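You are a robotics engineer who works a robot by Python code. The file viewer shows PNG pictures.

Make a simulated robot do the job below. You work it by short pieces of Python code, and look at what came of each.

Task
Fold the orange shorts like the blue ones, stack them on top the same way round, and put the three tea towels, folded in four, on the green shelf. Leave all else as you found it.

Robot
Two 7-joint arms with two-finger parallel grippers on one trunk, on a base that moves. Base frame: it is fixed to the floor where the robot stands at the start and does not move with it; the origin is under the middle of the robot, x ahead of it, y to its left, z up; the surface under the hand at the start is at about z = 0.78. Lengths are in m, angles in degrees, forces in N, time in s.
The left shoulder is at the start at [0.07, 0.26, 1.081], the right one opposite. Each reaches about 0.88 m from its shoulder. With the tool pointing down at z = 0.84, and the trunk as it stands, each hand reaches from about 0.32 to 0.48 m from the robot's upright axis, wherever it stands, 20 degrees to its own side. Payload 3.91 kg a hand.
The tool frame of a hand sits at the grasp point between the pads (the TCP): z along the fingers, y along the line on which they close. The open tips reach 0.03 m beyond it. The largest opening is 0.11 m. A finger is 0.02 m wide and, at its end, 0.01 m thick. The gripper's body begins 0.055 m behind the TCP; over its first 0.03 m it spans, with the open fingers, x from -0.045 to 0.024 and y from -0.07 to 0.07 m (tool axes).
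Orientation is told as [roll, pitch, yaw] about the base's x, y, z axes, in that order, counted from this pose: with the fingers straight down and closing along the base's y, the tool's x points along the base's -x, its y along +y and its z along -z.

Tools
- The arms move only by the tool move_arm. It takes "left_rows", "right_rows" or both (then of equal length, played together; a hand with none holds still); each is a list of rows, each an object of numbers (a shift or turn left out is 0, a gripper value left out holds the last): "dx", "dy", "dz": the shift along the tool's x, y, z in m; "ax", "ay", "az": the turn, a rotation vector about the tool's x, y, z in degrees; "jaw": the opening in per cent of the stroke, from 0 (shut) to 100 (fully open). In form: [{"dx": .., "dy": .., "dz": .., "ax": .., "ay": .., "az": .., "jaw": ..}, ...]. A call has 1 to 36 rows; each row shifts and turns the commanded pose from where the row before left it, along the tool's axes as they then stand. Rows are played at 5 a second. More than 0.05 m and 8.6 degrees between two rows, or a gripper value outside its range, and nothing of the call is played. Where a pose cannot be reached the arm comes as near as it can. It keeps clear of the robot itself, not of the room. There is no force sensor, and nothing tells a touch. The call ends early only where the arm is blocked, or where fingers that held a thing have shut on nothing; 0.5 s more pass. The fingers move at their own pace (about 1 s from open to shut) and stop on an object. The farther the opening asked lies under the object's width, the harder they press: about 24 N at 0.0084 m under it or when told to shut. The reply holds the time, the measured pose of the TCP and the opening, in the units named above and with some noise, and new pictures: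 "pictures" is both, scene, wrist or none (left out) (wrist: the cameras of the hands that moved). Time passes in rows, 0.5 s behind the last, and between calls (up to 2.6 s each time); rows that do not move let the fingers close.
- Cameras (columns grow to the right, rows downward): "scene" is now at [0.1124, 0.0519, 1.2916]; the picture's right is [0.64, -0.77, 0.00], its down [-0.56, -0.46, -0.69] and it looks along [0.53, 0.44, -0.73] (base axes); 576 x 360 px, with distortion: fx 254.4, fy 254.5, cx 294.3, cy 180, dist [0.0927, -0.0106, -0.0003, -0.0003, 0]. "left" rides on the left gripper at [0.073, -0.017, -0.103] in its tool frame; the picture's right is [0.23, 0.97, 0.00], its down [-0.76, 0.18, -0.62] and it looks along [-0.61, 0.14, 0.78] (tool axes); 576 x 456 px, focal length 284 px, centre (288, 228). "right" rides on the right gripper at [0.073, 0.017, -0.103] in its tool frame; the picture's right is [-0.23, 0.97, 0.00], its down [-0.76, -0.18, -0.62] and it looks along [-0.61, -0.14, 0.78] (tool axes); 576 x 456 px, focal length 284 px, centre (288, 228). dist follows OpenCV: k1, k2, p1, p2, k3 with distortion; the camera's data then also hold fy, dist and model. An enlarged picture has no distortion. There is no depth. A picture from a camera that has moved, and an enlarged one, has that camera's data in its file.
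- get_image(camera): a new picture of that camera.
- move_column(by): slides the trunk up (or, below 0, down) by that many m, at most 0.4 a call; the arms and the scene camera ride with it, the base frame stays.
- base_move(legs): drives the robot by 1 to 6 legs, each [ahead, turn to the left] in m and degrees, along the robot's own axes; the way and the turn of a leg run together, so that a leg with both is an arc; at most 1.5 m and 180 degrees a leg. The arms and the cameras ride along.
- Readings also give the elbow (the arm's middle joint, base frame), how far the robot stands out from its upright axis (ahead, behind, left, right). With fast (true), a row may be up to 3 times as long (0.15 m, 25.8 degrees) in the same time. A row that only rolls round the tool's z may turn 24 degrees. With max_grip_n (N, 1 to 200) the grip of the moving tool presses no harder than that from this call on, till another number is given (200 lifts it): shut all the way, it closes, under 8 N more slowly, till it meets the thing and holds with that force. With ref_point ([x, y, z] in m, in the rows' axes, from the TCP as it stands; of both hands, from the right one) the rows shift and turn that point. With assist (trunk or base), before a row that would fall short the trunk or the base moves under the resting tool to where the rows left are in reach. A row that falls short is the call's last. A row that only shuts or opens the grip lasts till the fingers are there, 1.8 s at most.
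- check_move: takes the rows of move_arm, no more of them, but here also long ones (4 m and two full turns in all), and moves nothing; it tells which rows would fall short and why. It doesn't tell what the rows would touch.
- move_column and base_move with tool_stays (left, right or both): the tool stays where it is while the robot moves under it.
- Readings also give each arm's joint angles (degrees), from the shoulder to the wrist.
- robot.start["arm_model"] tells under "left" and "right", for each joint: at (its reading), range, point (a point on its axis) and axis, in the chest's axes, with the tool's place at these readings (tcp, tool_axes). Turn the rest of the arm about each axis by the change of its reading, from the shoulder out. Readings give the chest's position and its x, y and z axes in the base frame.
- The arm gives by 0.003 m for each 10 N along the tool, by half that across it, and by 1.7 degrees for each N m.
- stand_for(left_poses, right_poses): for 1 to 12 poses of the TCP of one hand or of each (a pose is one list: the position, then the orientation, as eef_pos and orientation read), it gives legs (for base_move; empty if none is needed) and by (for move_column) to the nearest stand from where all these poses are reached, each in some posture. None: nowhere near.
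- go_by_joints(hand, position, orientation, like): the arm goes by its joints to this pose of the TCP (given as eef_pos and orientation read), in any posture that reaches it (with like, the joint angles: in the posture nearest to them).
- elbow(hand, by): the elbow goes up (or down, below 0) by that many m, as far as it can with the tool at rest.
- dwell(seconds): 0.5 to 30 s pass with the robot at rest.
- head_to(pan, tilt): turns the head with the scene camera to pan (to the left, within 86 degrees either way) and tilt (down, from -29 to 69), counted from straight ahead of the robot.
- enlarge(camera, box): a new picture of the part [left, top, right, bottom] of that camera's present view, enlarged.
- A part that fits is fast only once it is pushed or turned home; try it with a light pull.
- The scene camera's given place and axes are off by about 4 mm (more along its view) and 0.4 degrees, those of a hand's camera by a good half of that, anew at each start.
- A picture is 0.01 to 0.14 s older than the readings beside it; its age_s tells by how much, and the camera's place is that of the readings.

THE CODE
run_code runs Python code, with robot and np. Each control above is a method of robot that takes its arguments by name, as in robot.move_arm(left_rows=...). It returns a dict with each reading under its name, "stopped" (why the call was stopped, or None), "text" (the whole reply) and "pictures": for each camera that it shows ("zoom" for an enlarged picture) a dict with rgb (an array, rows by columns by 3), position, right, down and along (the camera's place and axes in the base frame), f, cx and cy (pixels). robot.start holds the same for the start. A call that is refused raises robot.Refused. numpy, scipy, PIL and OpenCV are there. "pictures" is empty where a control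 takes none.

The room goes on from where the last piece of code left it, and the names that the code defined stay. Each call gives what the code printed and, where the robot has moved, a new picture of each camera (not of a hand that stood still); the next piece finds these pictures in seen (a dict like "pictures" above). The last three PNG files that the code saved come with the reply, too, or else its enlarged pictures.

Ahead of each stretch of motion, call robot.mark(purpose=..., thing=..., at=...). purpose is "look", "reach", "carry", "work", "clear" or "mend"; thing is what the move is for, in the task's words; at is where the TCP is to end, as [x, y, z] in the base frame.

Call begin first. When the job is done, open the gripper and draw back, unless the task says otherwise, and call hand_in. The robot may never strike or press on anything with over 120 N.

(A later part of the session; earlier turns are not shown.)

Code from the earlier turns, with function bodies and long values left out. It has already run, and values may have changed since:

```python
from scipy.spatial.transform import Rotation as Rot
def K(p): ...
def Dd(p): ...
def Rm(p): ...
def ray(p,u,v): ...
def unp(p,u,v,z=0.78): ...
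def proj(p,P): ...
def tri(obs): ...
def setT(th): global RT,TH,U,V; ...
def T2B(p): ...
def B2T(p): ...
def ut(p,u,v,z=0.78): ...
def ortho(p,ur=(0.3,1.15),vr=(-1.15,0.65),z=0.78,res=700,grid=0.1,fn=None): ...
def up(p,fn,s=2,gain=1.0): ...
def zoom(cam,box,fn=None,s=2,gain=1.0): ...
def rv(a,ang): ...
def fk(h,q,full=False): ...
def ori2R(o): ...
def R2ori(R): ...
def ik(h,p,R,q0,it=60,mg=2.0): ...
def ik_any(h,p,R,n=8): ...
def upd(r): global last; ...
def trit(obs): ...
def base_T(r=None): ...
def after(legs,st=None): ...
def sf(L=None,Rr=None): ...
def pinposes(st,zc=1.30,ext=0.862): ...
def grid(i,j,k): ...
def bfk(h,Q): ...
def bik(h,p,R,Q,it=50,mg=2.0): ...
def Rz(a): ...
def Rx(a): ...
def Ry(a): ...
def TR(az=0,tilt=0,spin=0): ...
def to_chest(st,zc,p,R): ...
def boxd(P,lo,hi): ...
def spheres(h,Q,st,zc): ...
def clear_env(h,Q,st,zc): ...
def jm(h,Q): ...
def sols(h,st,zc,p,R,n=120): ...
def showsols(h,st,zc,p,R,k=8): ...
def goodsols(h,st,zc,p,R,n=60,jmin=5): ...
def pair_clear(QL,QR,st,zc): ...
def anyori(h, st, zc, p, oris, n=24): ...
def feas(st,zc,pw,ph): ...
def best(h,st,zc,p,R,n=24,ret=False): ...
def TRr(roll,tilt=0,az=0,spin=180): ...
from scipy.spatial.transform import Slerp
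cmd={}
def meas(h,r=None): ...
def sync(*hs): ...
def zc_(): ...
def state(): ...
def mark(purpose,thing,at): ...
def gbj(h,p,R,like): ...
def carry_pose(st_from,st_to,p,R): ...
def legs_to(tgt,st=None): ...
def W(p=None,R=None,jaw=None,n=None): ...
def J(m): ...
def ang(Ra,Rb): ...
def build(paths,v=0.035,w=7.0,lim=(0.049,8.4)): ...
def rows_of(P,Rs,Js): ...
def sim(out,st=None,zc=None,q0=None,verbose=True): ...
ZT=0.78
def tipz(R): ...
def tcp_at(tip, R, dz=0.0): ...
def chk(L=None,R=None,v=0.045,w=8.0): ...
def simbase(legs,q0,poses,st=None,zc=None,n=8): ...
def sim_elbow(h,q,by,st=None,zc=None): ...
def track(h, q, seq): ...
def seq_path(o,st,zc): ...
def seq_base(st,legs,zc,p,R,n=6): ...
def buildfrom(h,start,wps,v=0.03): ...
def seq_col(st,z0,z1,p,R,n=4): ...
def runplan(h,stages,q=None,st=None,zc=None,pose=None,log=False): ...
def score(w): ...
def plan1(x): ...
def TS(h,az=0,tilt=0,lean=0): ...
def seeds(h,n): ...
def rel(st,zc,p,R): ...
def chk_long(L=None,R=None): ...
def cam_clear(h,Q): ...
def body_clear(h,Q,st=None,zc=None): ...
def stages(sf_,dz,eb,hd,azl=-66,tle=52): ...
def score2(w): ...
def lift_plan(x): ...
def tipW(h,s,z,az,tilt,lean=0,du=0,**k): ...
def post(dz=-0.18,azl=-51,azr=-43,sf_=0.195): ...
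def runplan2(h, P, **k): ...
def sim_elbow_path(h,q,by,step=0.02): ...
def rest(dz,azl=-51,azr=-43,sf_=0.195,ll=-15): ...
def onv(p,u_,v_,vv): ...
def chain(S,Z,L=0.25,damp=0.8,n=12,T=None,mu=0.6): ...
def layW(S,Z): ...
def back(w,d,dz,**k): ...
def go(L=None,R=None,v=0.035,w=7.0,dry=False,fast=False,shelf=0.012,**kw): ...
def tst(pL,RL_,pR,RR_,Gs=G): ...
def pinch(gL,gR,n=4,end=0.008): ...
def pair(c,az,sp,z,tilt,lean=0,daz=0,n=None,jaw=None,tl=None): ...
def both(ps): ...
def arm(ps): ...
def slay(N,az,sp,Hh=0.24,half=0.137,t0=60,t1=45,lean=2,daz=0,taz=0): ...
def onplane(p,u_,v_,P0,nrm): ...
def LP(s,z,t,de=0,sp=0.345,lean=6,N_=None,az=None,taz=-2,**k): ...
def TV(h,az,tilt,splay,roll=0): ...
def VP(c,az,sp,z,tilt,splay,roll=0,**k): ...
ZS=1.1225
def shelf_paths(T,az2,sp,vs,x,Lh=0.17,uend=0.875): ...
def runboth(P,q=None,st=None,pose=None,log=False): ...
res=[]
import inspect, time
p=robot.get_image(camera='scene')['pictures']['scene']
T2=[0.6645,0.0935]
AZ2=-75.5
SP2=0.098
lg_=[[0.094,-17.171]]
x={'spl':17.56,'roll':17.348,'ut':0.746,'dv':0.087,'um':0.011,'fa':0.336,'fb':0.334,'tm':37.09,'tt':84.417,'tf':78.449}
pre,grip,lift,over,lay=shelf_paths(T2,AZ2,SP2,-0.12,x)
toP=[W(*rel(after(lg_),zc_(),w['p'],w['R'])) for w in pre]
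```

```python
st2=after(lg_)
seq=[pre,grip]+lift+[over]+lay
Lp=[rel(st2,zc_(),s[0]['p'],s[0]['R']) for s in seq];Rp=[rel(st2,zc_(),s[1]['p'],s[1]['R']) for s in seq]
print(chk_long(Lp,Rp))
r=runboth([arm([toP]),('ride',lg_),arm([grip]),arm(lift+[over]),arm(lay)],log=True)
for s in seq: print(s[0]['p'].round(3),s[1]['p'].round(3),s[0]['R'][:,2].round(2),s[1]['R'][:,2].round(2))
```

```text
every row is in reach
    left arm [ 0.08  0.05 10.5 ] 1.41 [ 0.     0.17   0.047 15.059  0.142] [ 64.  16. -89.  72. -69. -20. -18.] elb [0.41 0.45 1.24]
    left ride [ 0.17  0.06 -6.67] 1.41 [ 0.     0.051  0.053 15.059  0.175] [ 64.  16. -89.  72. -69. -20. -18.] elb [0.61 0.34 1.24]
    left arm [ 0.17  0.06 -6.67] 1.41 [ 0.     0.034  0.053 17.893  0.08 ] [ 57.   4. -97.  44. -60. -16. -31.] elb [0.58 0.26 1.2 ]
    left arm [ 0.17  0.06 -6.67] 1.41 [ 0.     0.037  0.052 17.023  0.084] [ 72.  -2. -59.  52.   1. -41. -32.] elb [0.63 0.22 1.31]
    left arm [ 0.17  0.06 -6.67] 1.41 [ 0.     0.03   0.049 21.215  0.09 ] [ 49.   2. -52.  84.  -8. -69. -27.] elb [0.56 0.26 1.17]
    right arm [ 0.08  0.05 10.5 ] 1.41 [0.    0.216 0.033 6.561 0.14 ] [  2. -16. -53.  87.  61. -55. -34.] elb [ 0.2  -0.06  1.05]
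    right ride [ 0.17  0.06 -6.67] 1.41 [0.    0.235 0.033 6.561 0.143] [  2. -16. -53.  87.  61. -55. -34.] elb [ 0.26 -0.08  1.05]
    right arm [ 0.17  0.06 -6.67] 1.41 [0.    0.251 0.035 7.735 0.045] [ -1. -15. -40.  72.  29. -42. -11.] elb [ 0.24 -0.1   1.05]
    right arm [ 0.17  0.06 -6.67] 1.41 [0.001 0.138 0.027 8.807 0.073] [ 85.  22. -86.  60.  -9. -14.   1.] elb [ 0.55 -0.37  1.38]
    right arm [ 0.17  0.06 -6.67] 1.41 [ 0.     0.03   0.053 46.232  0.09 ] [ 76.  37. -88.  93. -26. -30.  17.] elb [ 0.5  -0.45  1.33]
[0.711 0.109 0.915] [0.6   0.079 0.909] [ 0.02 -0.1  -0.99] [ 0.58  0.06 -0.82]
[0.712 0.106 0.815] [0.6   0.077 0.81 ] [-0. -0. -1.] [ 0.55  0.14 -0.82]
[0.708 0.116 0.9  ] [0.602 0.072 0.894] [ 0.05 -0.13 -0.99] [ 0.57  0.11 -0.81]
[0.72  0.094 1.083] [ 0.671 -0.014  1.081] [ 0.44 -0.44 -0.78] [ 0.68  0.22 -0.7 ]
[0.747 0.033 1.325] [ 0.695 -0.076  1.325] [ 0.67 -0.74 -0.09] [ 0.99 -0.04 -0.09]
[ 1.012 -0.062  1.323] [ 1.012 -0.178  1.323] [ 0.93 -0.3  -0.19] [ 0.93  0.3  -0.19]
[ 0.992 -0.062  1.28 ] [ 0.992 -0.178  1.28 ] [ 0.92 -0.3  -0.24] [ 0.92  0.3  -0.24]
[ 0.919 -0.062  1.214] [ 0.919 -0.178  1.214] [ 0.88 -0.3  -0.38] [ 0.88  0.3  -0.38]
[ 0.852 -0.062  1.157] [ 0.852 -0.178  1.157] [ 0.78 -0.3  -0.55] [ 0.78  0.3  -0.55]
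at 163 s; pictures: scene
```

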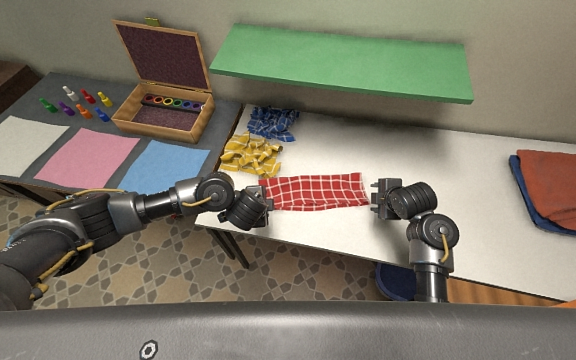

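```python
mark('reach','red tea towel',grip[0]['p'])
for w in toP: w['jaw']=J(0.072)
go([toP[0]],[toP[1]],v=0.035,w=8)
r=upd(robot.base_move(legs=lg_));sync();state()
p=r['pictures']['scene']
ortho(p,(0.35,1.1),(-0.4,0.6),res=900,fn='o.png')
```

```text
t 170.4 base [ 0.169  0.059 -6.5  ] zc 1.408 head [0.0, 58.0]
  left [0.7097 0.1126 0.9147] dir [ 0.03 -0.1  -0.99] y [ 0.26 -0.96  0.11] open 0.0711 q [ 63.  16. -88.  72. -70. -21. -18.] elb [0.61 0.34 1.24] shelf 0.051 err [0. 0. 0.]
  right [0.5992 0.0829 0.91  ] dir [ 0.58  0.06 -0.81] y [-0.25  0.96 -0.11] open 0.0724 q [ 18.  -4. -78.  87.  58. -72.  -1.] elb [ 0.34 -0.17  1.05] shelf 0.235 err [0. 0. 0.]
at 170 s; pictures: scene, right, left, o.png
```

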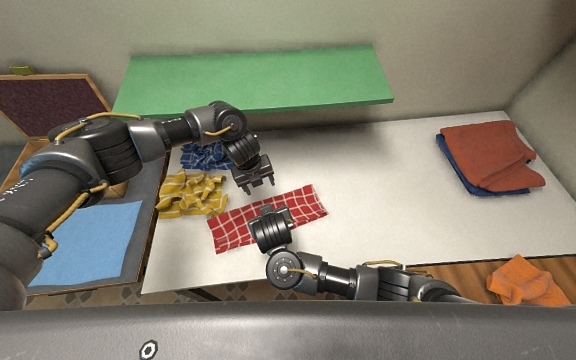

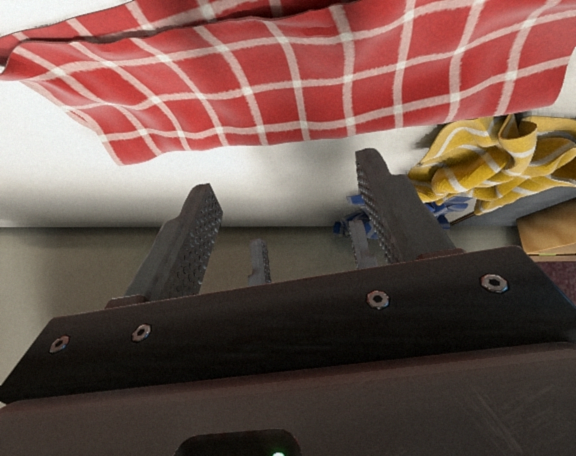

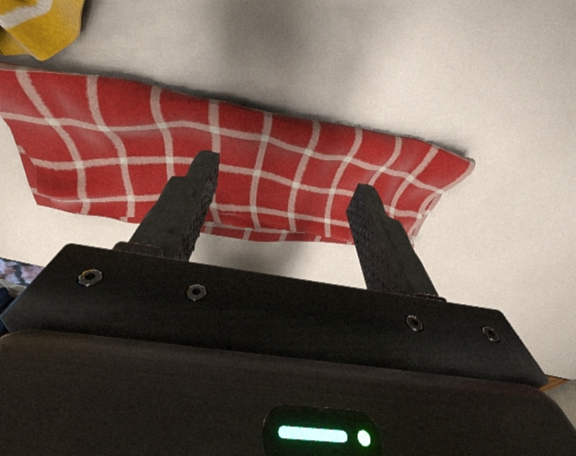

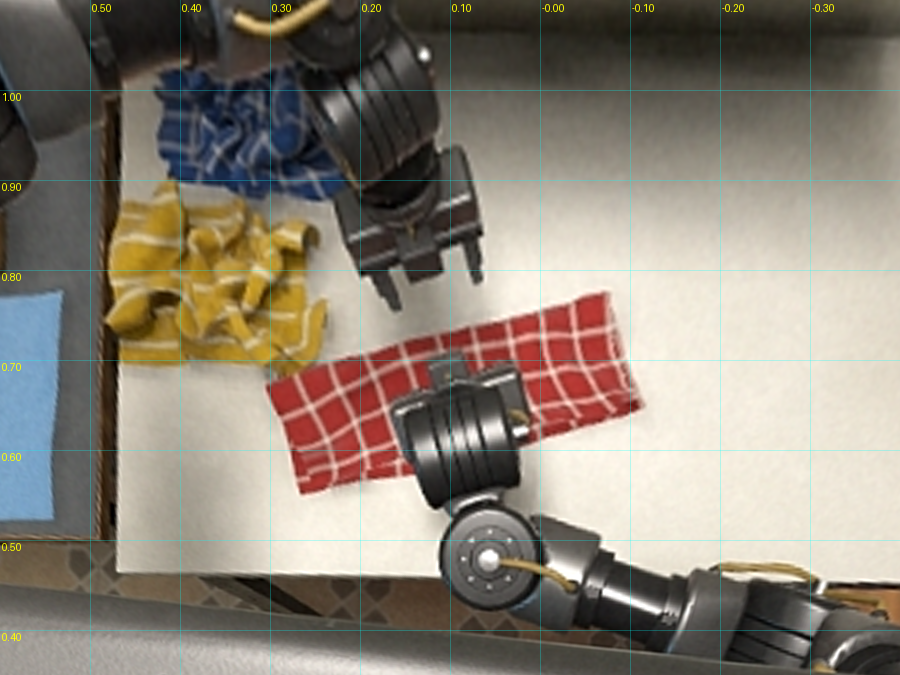

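```python
a=ortho(seen['right'],(0.5,0.82),(-0.15,0.35),z=0.783,res=1600,grid=0.05)
b=ortho(seen['left'],(0.5,0.82),(-0.15,0.35),z=0.783,res=1600,grid=0.05)
c=ortho(seen['scene'],(0.5,0.82),(-0.15,0.35),z=0.783,res=1600,grid=0.05)
a.save('a.png');b.save('b.png');c.save('c.png')
```

```text
at 170 s; pictures: a.png, b.png, c.png
```

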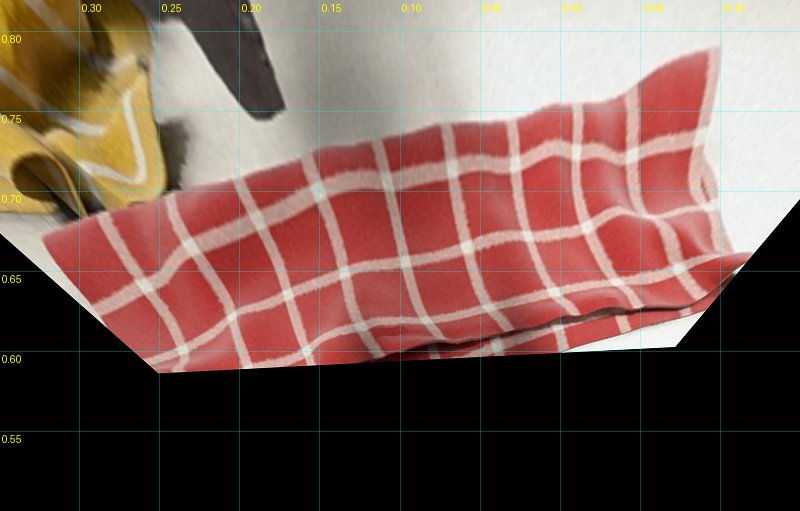

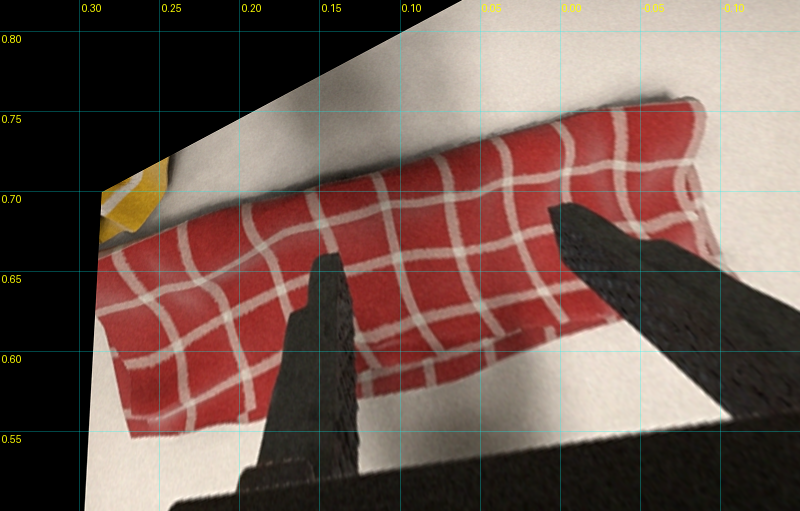

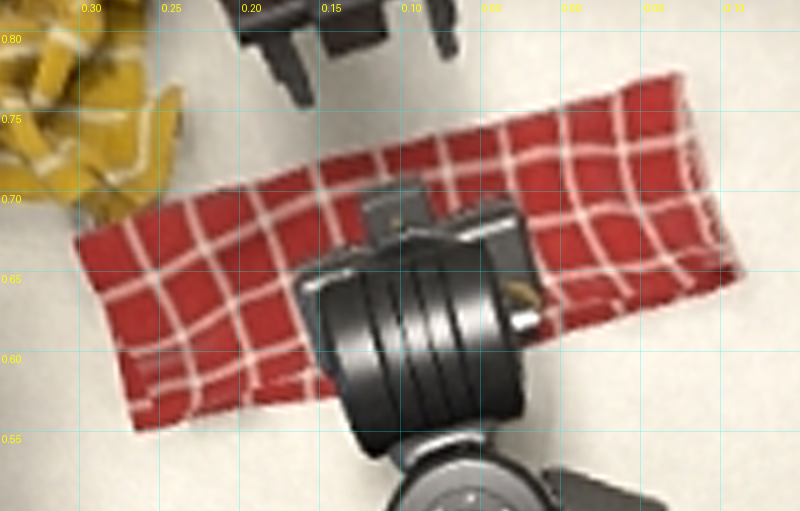

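```python
T2=[0.664,0.096];SP2=0.090
pre,grip,lift,over,lay=shelf_paths(T2,AZ2,SP2,-0.12,x)
for w in grip: w['p'][2]=ZT+0.0+tipz(w['R'])
print([w['p'].round(4) for w in grip])
seq=[grip]+lift+[over]+lay
print(chk_long([(s[0]['p'],s[0]['R']) for s in seq],[(s[1]['p'],s[1]['R']) for s in seq]))
r=runboth([arm([grip]),arm(lift+[over]),arm(lay)],log=True)
ab=[W(w['p']+[0,0,0.02],w['R']) for w in grip]
go([ab[0],W(grip[0]['p'],grip[0]['R'],n=2)],[ab[1],W(grip[1]['p'],grip[1]['R'],n=2)],v=0.03,dry=True)
```

```text
[array([0.7077, 0.1073, 0.81  ]), array([0.6038, 0.0804, 0.8103])]
every row is in reach
    left arm [ 0.17  0.06 -6.5 ] 1.41 [ 0.     0.037  0.053 17.524  0.075] [ 57.   3. -96.  42. -60. -16. -33.] elb [0.58 0.26 1.2 ]
    left arm [ 0.17  0.06 -6.5 ] 1.41 [ 0.     0.041  0.052 17.204  0.084] [ 73.  -4. -58.  49.   2. -40. -33.] elb [0.62 0.21 1.31]
    left arm [ 0.17  0.06 -6.5 ] 1.41 [ 0.     0.03   0.049 19.172  0.09 ] [ 49.   0. -52.  83.  -6. -68. -29.] elb [0.56 0.25 1.17]
    right arm [ 0.17  0.06 -6.5 ] 1.41 [ 0.     0.25   0.045 17.081  0.046] [  8.  -6. -57.  72.  27. -50.  12.] elb [ 0.28 -0.15  1.04]
    right arm [ 0.17  0.06 -6.5 ] 1.41 [0.    0.136 0.01  9.359 0.074] [  96.   21. -113.   60.    1.  -12.   21.] elb [ 0.56 -0.35  1.43]
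    right arm [ 0.17  0.06 -6.5 ] 1.41 [ 0.     0.03   0.053 30.61   0.09 ] [  92.   34. -116.   94.  -13.  -26.   31.] elb [ 0.52 -0.43  1.41]
rows 5
 sim left ikerr 0.0001 shelf 0.037 tab 0.075 body 0.053 jm 14 qend [ 57.   3. -96.  42. -60. -16. -33.]
 sim right ikerr 0.0002 shelf 0.236 tab 0.046 body 0.041 jm 17 qend [  8.  -6. -57.  72.  27. -50.  12.]
 sim pair min 0.072 at 3/6, after start 0.072
check: every row is in reach
at 170 s; pictures: scene
```

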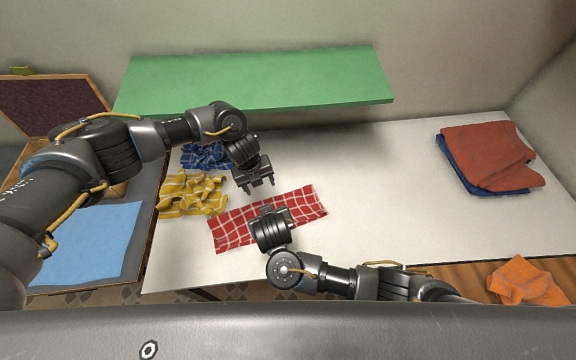

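```python
mark('reach','red tea towel',grip[0]['p'])
go([ab[0],W(grip[0]['p'],grip[0]['R'],n=2)],[ab[1],W(grip[1]['p'],grip[1]['R'],n=2)],v=0.03);state()
```

```text
t 171.8 base [ 0.169  0.059 -6.5  ] zc 1.408 head [0.0, 58.0]
  left [0.7078 0.1063 0.8114] dir [-0.  0. -1.] y [ 0.25 -0.97 -0.  ] open 0.0711 q [ 57.   3. -96.  42. -60. -17. -33.] elb [0.58 0.26 1.2 ] shelf 0.042 err [ 0.1 -0.9  1.4]
  right [0.604  0.0808 0.8125] dir [ 0.56  0.15 -0.82] y [-0.25  0.97  0.  ] open 0.0724 q [  8.  -6. -57.  72.  27. -49.  12.] elb [ 0.28 -0.15  1.04] shelf 0.286 err [0.2 0.3 2.2]
at 172 s; pictures: scene, right, left
```

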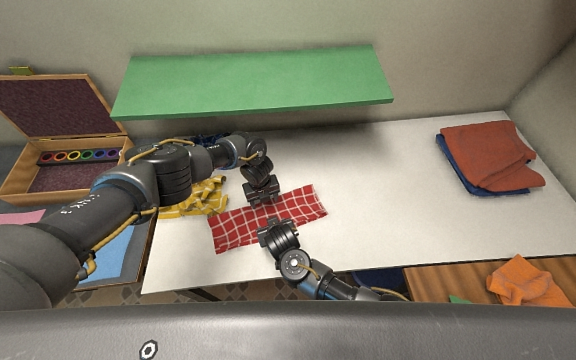

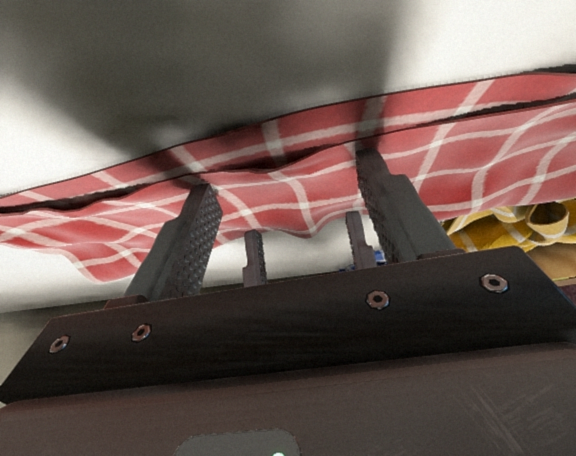

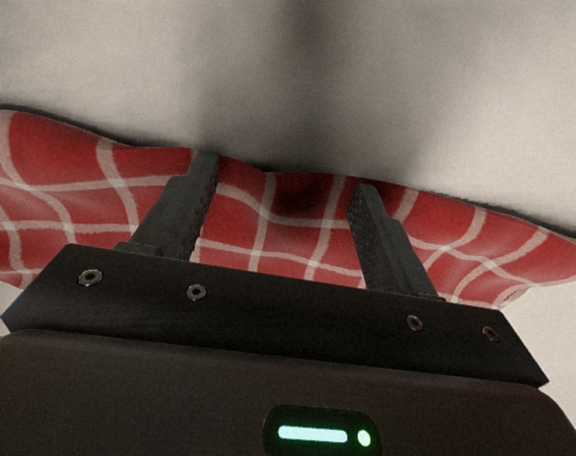

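```python
mark('work','red tea towel',grip[0]['p'])
cl=[W(jaw=J(0.016),n=9),W(jaw=0,n=1)]
go(cl,cl);state()
```

```text
t 180.7 base [ 0.169  0.059 -6.5  ] zc 1.408 head [0.0, 58.0]
  left [0.7076 0.1064 0.8113] dir [-0.  0. -1.] y [ 0.25 -0.97 -0.  ] open 0.004 q [ 57.   3. -96.  42. -60. -16. -33.] elb [0.58 0.26 1.2 ] shelf 0.041 err [-0.1 -0.9  1.3]
  right [0.6042 0.081  0.8126] dir [ 0.56  0.14 -0.82] y [-0.25  0.97  0.  ] open 0.0047 q [  8.  -6. -57.  72.  27. -50.  12.] elb [ 0.28 -0.15  1.04] shelf 0.286 err [0.4 0.5 2.3]
at 181 s; pictures: scene, right, left
```

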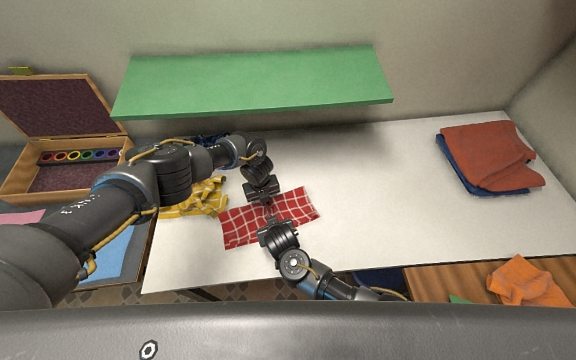

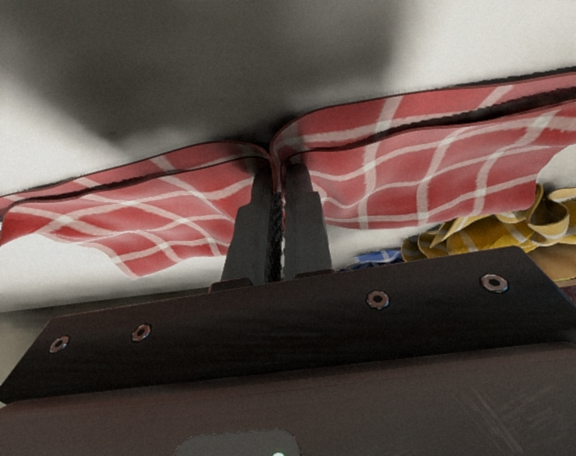

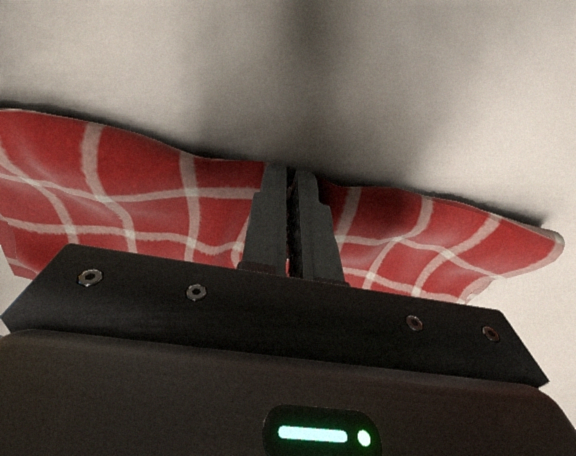

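```python
mark('carry','red tea towel',lift[-1][0]['p'])
L_,R_=both(lift)
go(L_,R_,v=0.03,w=6,dry=True)
go(L_,R_,v=0.03,w=6);state()
r=upd(robot.head_to(pan=0,tilt=30))
up(r['pictures']['scene'],'s.png',2)
```

```text
rows 22
 sim left ikerr 0.0001 shelf 0.040 tab 0.075 body 0.052 jm 17 qend [ 54.  31. -53. 124. -21. -45. -15.]
 sim right ikerr 0.0002 shelf 0.136 tab 0.046 body 0.013 jm 9 qend [  87.   23.  -98.  133.   -7. -106.   16.]
 sim pair min 0.070 at 8/23, after start 0.070
check: every row is in reach
t 185.6 base [ 0.169  0.059 -6.5  ] zc 1.407 head [-0.1, 58.0]
  left [0.746  0.0291 1.3252] dir [ 0.67 -0.74 -0.09] y [ 0.09 -0.04  1.  ] open 0.0036 q [ 55.  31. -54. 124. -21. -45. -15.] elb [0.57 0.45 1.23] shelf 0.181 err [ 0.9 -0.7  0. ]
  right [ 0.6967 -0.073   1.3245] dir [ 1.   -0.05 -0.09] y [-0.09  0.04 -1.  ] open 0.0044 q [  85.   23.  -96.  133.   -9. -106.   16.] elb [ 0.55 -0.37  1.38] shelf 0.227 err [-0.3 -0.7 -0.7]
at 187 s; pictures: scene, right, left, s.png
```

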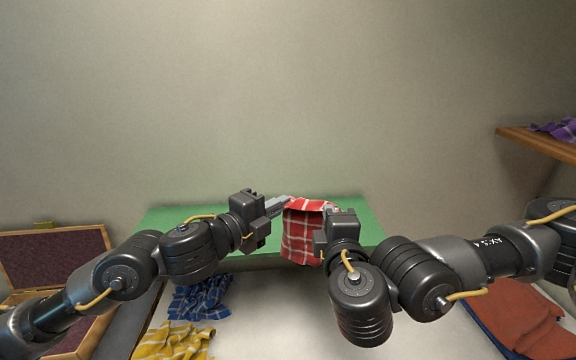

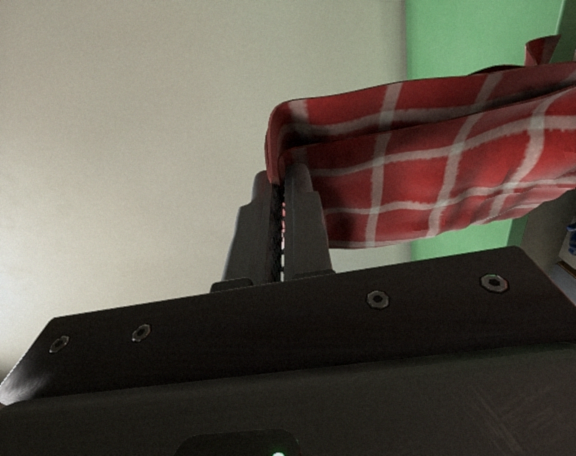

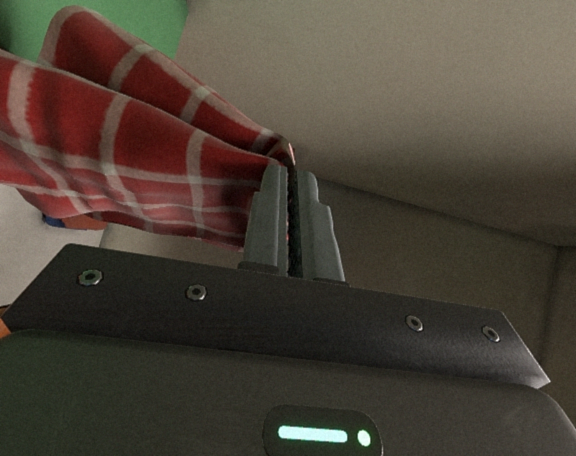

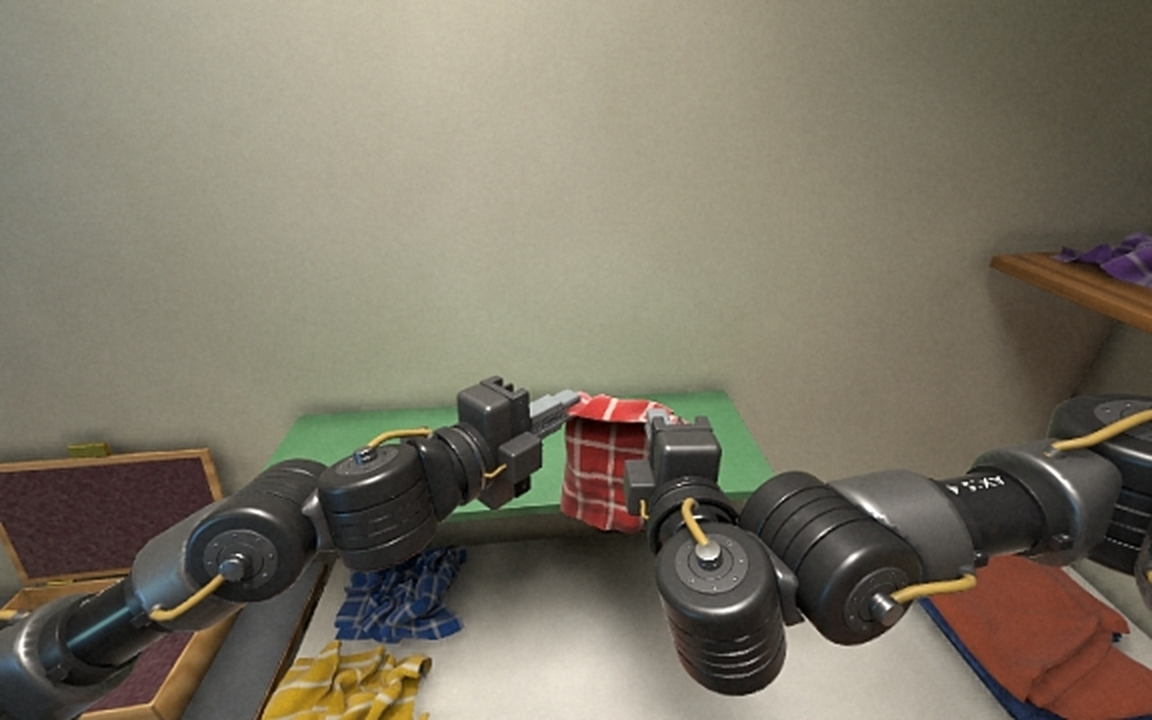

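```python
S=seen['scene']
for (a,b) in[(281,256),(318,266),(305,264)]:
    d=B2T(ray(S,a,b));o=B2T(S['position'])
    n=np.array([np.cos(np.radians(-25)),np.sin(np.radians(-25)),0]);c=np.array([0.746,-0.033,1.32])+n*0.012
    t=((c-o)@n)/(d@n);print((o+t*d).round(3))
z=zoom('scene',(250,170,370,290),'z.png',2)
L_,R_=both([over]+lay)
go(L_,R_,v=0.03,w=6,dry=True)
```

```text
[0.785 0.023 1.141]
[ 0.744 -0.066  1.141]
[ 0.758 -0.036  1.135]
rows 24
 sim left ikerr 0.0002 shelf 0.031 tab 0.084 body 0.049 jm 19 qend [ 50.   1. -53.  83.  -8. -68. -25.]
 sim right ikerr 0.0003 shelf 0.031 tab 0.084 body 0.012 jm 9 qend [  92.   34. -115.   94.  -13.  -27.   31.]
 sim pair min 0.074 at 24/25, after start 0.074
check: every row is in reach
at 188 s; pictures: scene, z.png
```

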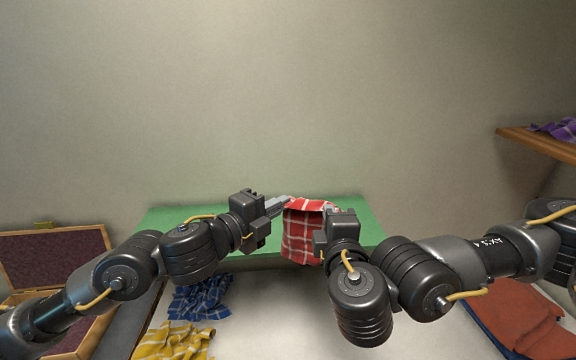

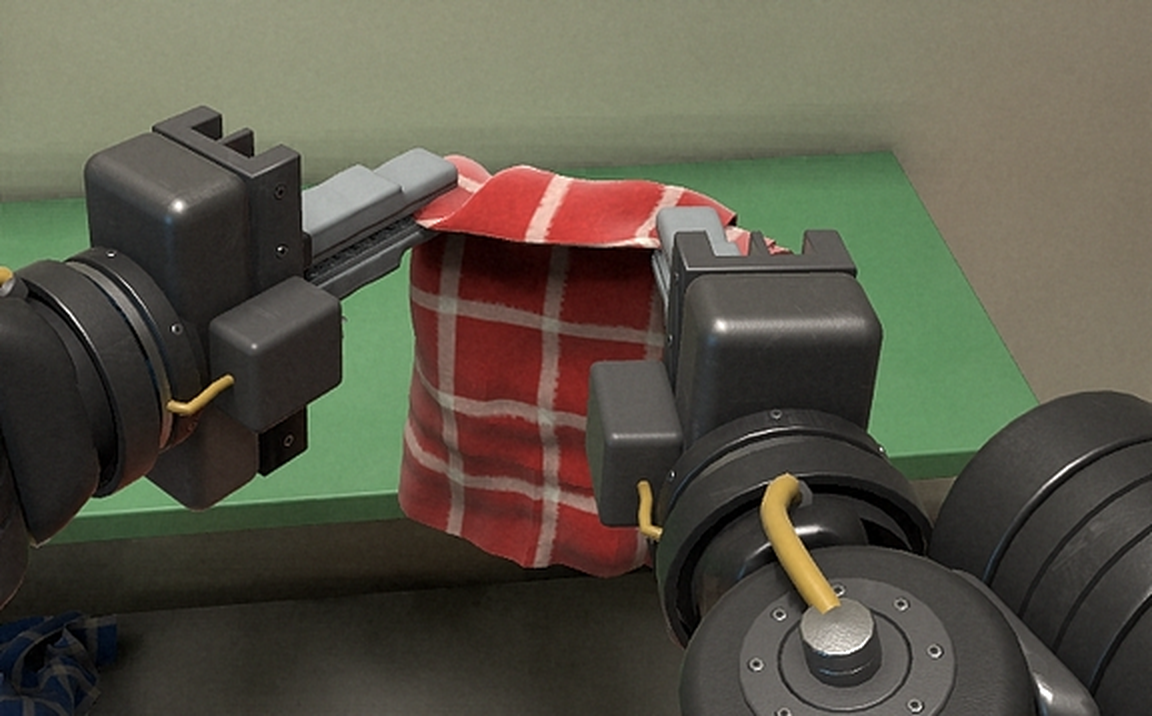

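```python
state()
over2=[W(w['p']+[0,0,0.015],w['R']) for w in over]
L_,R_=both([over2]+lay)
go(L_,R_,v=0.03,w=6,dry=True)
```

```text
t 187.0 base [ 0.169  0.059 -6.5  ] zc 1.407 head [0.0, 30.1]
  left [0.7462 0.0295 1.3246] dir [ 0.67 -0.74 -0.09] y [ 0.09 -0.04  1.  ] open 0.0036 q [ 55.  31. -54. 124. -21. -45. -15.] elb [0.57 0.45 1.23] shelf 0.181 err [ 1.1 -0.4 -0.6]
  right [ 0.6972 -0.0728  1.3245] dir [ 1.   -0.05 -0.09] y [-0.09  0.04 -1.  ] open 0.0044 q [  85.   23.  -96.  133.   -9. -106.   16.] elb [ 0.55 -0.37  1.38] shelf 0.227 err [ 0.2 -0.5 -0.7]
rows 24
 sim left ikerr 0.0003 shelf 0.031 tab 0.084 body 0.049 jm 19 qend [ 50.   1. -54.  83.  -9. -68. -24.]
 sim right ikerr 0.0003 shelf 0.031 tab 0.084 body 0.012 jm 9 qend [  87.   36. -107.   94.  -17.  -27.   26.]
 sim pair min 0.074 at 15/25, after start 0.074
check: every row is in reach
at 188 s; pictures: scene
```

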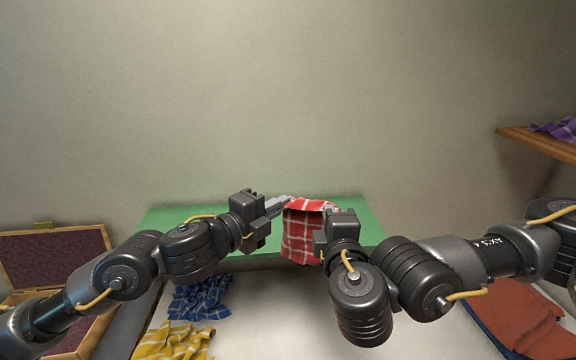

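```python
mark('carry','red tea towel',lay[-1][0]['p'])
mid=[W((a['p']*0.25+b['p']*0.75)+[0,0,0.006],Slerp([0,1],Rot.from_matrix([a['R'],b['R']]))(0.8).as_matrix()) for a,b in zip(lift[-1],over2)]
for w in over2: w['n']=5
L_,R_=both([mid,over2])
go(L_,R_,v=0.028,w=6);state()
z=zoom('scene',(250,150,400,290),'z.png',2)
```

```text
t 191.6 base [ 0.169  0.059 -6.5  ] zc 1.407 head [0.0, 30.1]
  left [ 1.0126 -0.0664  1.3379] dir [ 0.93 -0.3  -0.19] y [ 0.2  -0.    0.98] open 0.0036 q [ 75.  -4. -60.  50.  -2. -41. -28.] elb [0.63 0.22 1.33] shelf 0.156 err [ 0.7 -0.4 -0.3]
  right [ 1.0113 -0.1747  1.3382] dir [ 0.93  0.3  -0.19] y [-0.2   0.   -0.98] open 0.0044 q [ 90.  23. -95.  61.  -8. -13.   9.] elb [ 0.56 -0.37  1.4 ] shelf 0.157 err [-0.7 -0.6 -0. ]
at 192 s; pictures: scene, right, left, z.png
```

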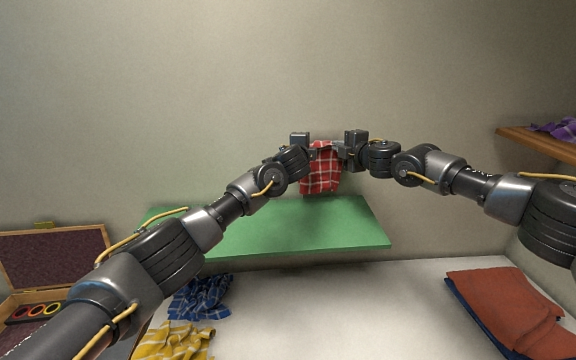

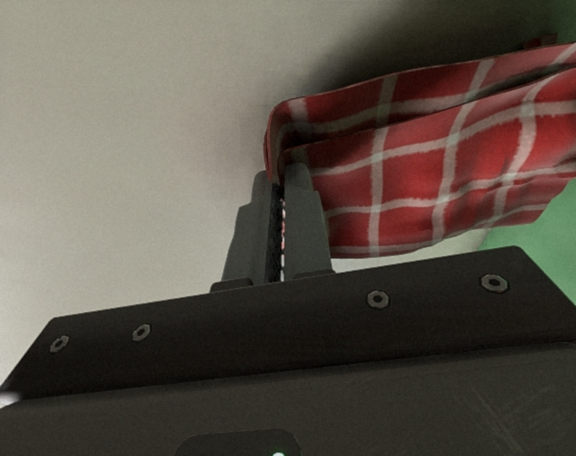

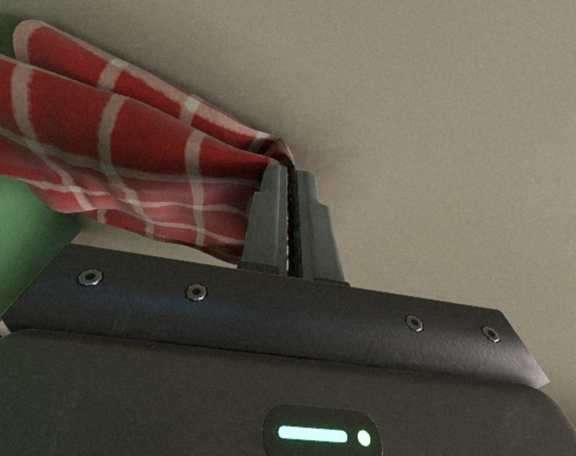

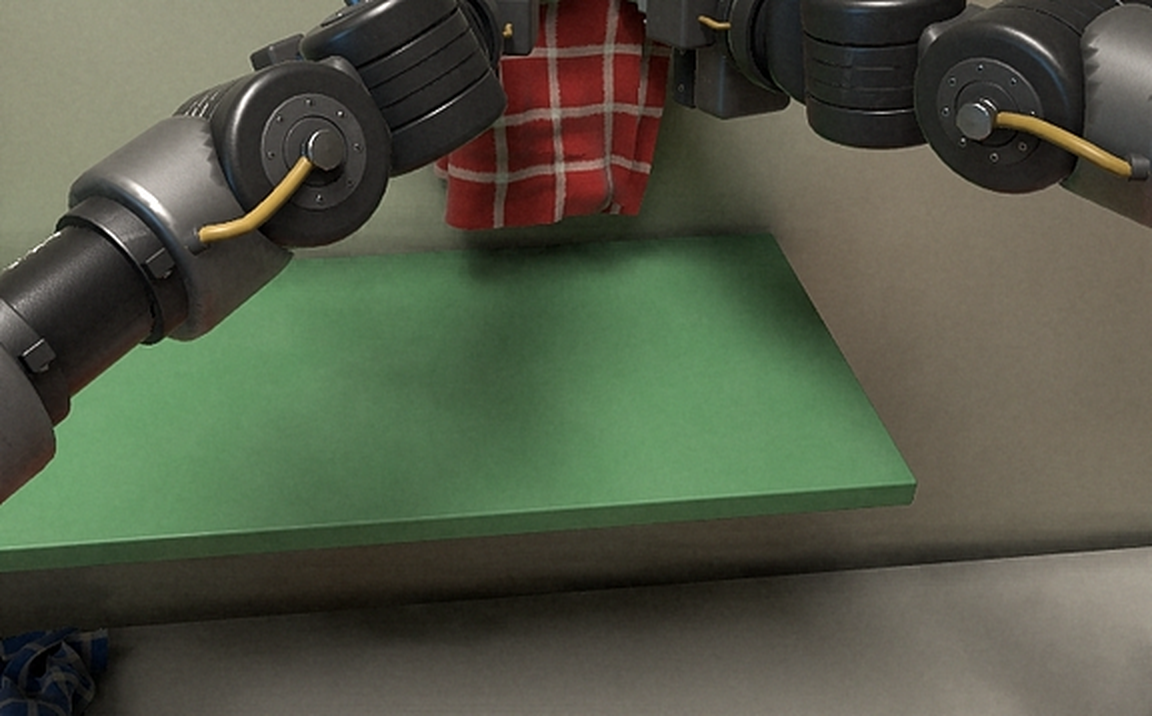

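```python
spl=x['spl'];vs=-0.12
lay=[VP([1.012,vs],0,SP2,ZS+0.16,76,spl),VP([0.95,vs],0,SP2,ZS+0.088,67,spl),VP([0.878,vs],0,SP2,ZS+0.018,56,spl)]
L_,R_=both(lay)
go(L_,R_,v=0.025,w=5);state()
z=zoom('scene',(250,170,400,290),'z.png',2)
```

```text
t 195.5 base [ 0.169  0.059 -6.5  ] zc 1.408 head [0.0, 30.1]
  left [ 0.8551 -0.0658  1.1555] dir [ 0.79 -0.3  -0.53] y [ 0.56 -0.    0.83] open 0.0036 q [ 51.   2. -56.  82.  -9. -67. -23.] elb [0.57 0.26 1.18] shelf 0.031 err [ 0.8  0.1 -1. ]
  right [ 0.8545 -0.1749  1.1562] dir [ 0.79  0.3  -0.53] y [-0.56  0.   -0.83] open 0.0044 q [ 81.  37. -98.  94. -20. -29.  21.] elb [ 0.5  -0.44  1.35] shelf 0.033 err [ 0.2 -0.9 -0.3]
at 196 s; pictures: scene, right, left, z.png
```

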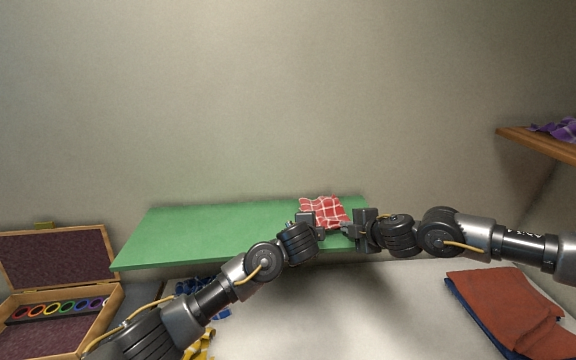

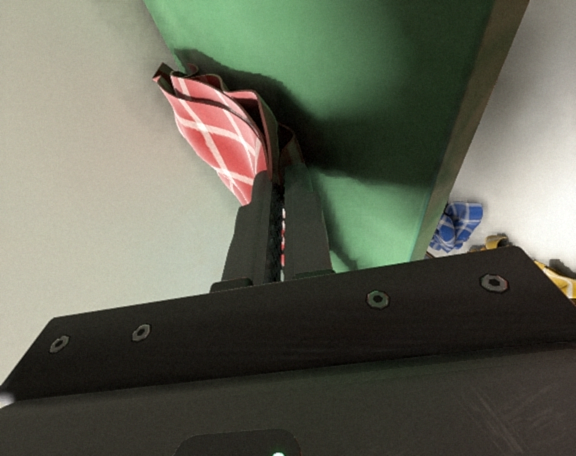

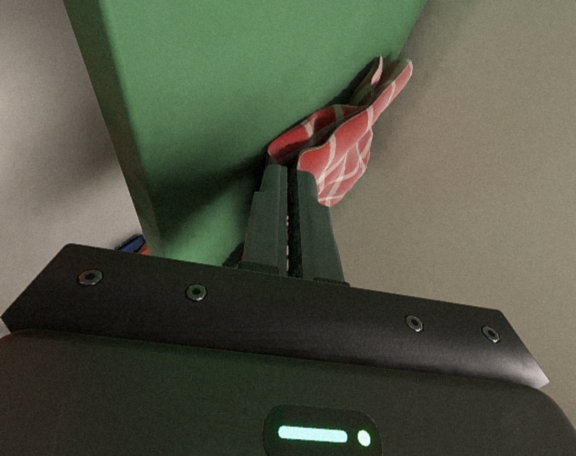

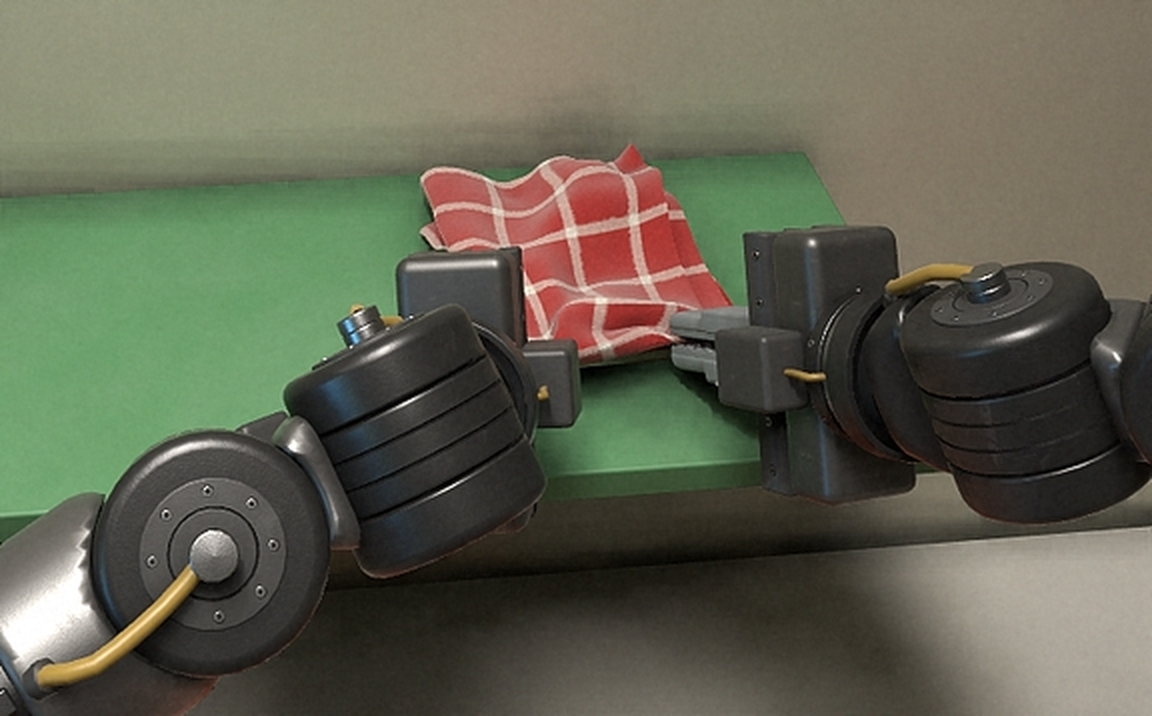

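```python
ortho(z,(0.78,1.12),(-0.32,0.08),z=ZS+0.008,res=2000,grid=0.05,fn='o.png')
a=zoom('right',(120,30,340,230),'a.png',1)
b=zoom('left',(230,30,450,230),'b.png',1,1.3)
```

```text
at 196 s; pictures: o.png, a.png, b.png
```

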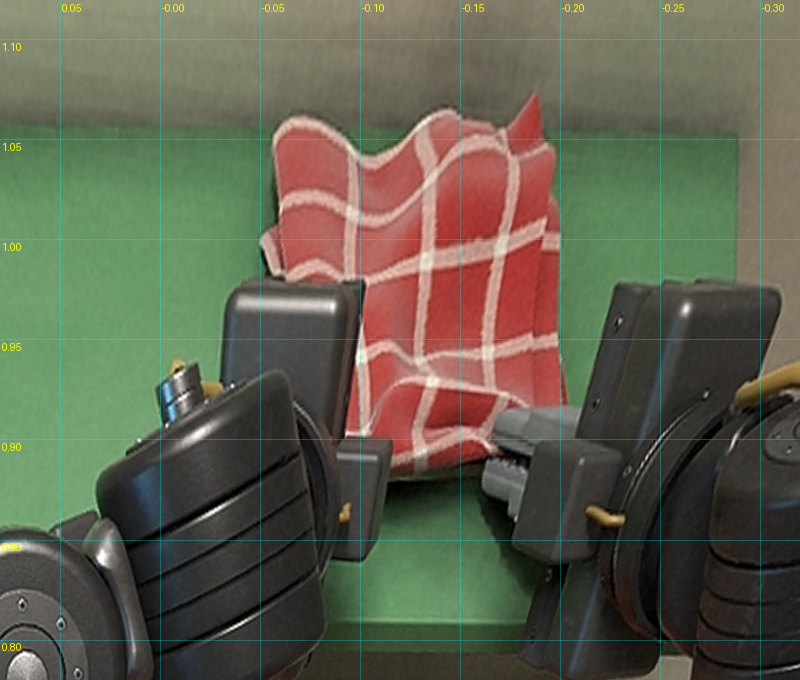

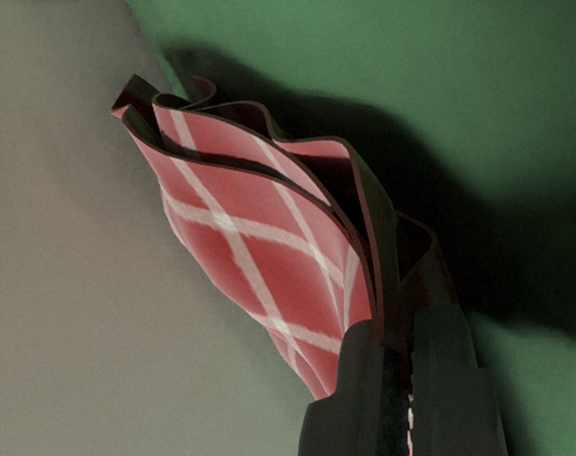

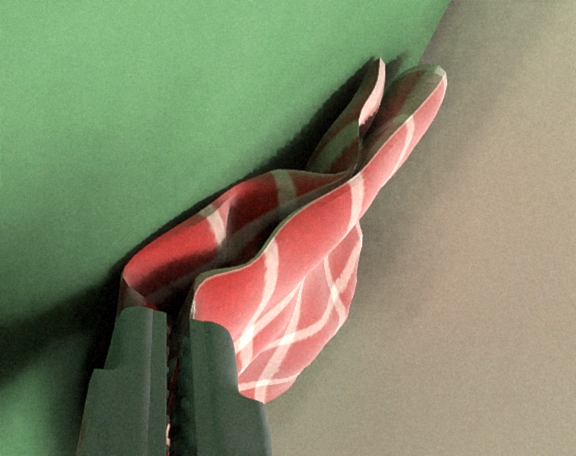

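```python
mark('clear','red tea towel',[0.74,-0.04,1.22])
seq=[VP([0.864,vs],0,SP2,ZS+0.015,57,spl,n=2),VP([0.864,vs],0,SP2,ZS+0.020,57,spl,jaw=J(0.022),n=2),VP([0.864,vs],0,SP2,ZS+0.020,57,spl,n=2),
     VP([0.825,vs],0,SP2+0.025,ZS+0.036,57,spl,n=3),VP([0.76,vs],0,SP2+0.10,ZS+0.07,55,spl,n=3)]
L_,R_=both(seq)
go(L_,R_,dry=True)
go(L_,R_);state()
z=zoom('scene',(250,170,400,290),'z.png',2)
ortho(z,(0.78,1.12),(-0.32,0.08),z=ZS+0.008,res=2000,grid=0.05,fn='o.png')
```

```text
rows 12
 sim left ikerr 0.0003 shelf 0.031 tab 0.214 body 0.031 jm 23 qend [ 41.   5. -49. 114. -11. -92. -27.]
 sim right ikerr 0.0003 shelf 0.032 tab 0.214 body 0.053 jm 24 qend [ 87.  54. -97. 120. -29. -35.  29.]
 sim pair min 0.074 at 0/13, after start 0.074
check: every row is in reach
t 199.4 base [ 0.169  0.059 -6.5  ] zc 1.407 head [0.0, 30.1]
  left [ 0.7381 -0.0165  1.208 ] dir [ 0.78 -0.3  -0.55] y [ 0.57 -0.    0.82] open 0.0217 q [ 41.   4. -49. 114. -11. -92. -28.] elb [0.53 0.29 1.13] shelf 0.159 err [ 1.6 -0.5 -0.9]
  right [ 0.7372 -0.2248  1.208 ] dir [ 0.78  0.3  -0.55] y [-0.58  0.01 -0.82] open 0.0224 q [ 87.  54. -97. 121. -29. -36.  30.] elb [ 0.42 -0.52  1.39] shelf 0.160 err [ 0.6 -0.7 -0.9]
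at 199 s; pictures: scene, right, left, z.png, o.png
```

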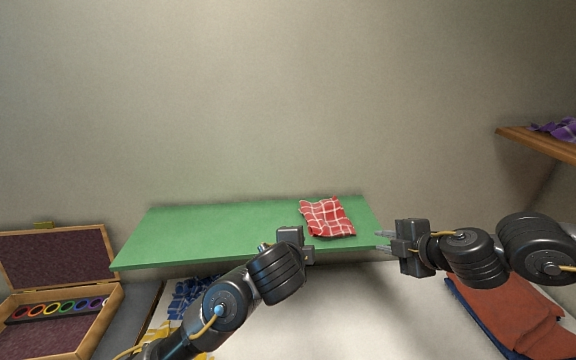

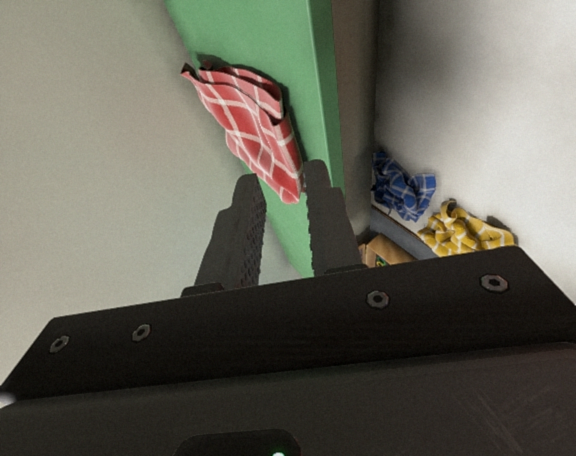

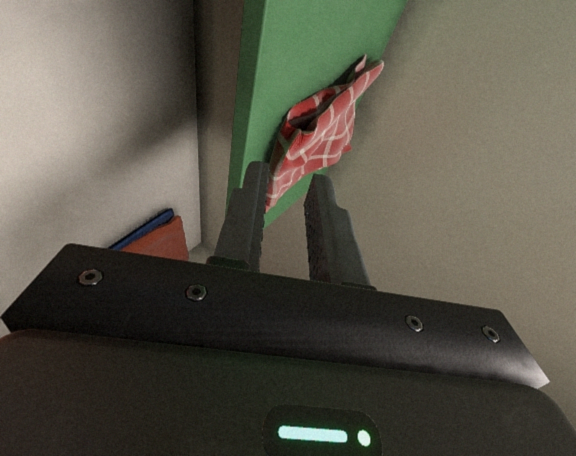

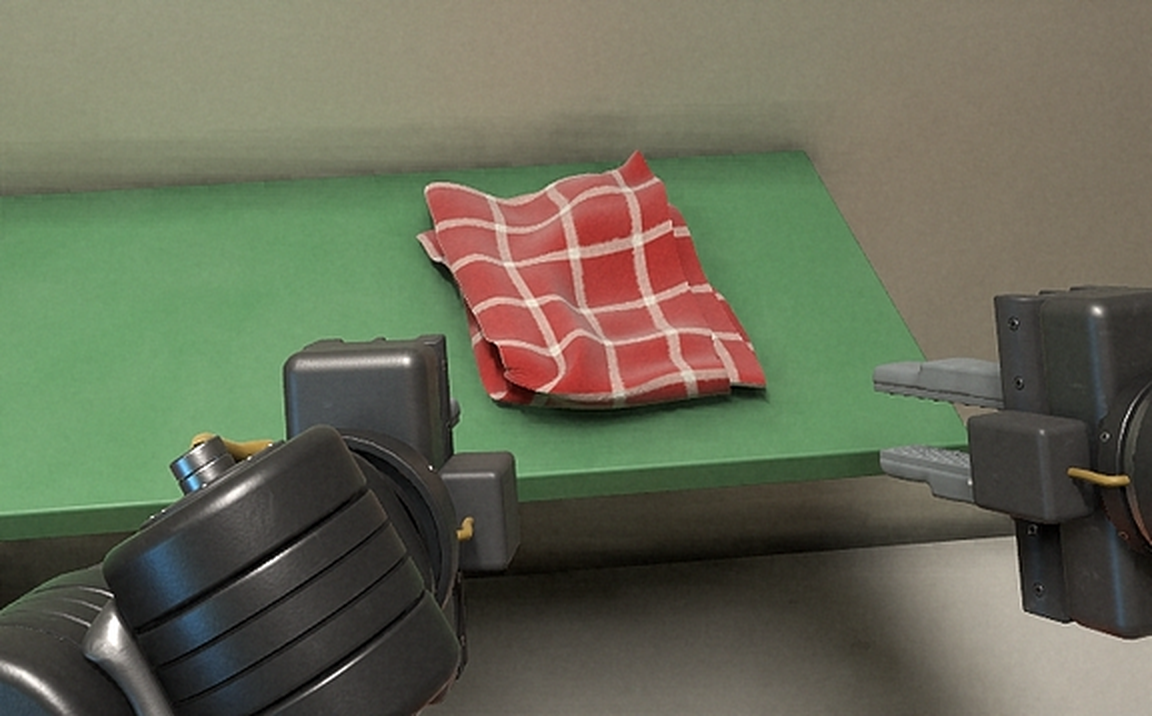

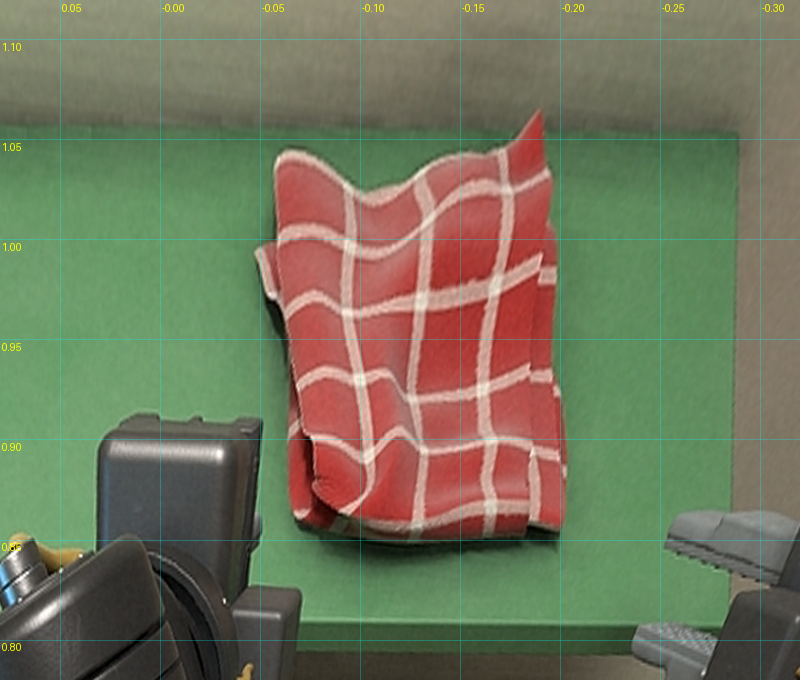

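```python
mark('look','yellow tea towel',cmd['left']['p'])
r=upd(robot.head_to(pan=22,tilt=52))
up(r['pictures']['scene'],'s.png',2)
zr=zoom('right',(400,170,540,270),'a.png',2)
```

```text
at 201 s; pictures: scene, s.png, a.png
```

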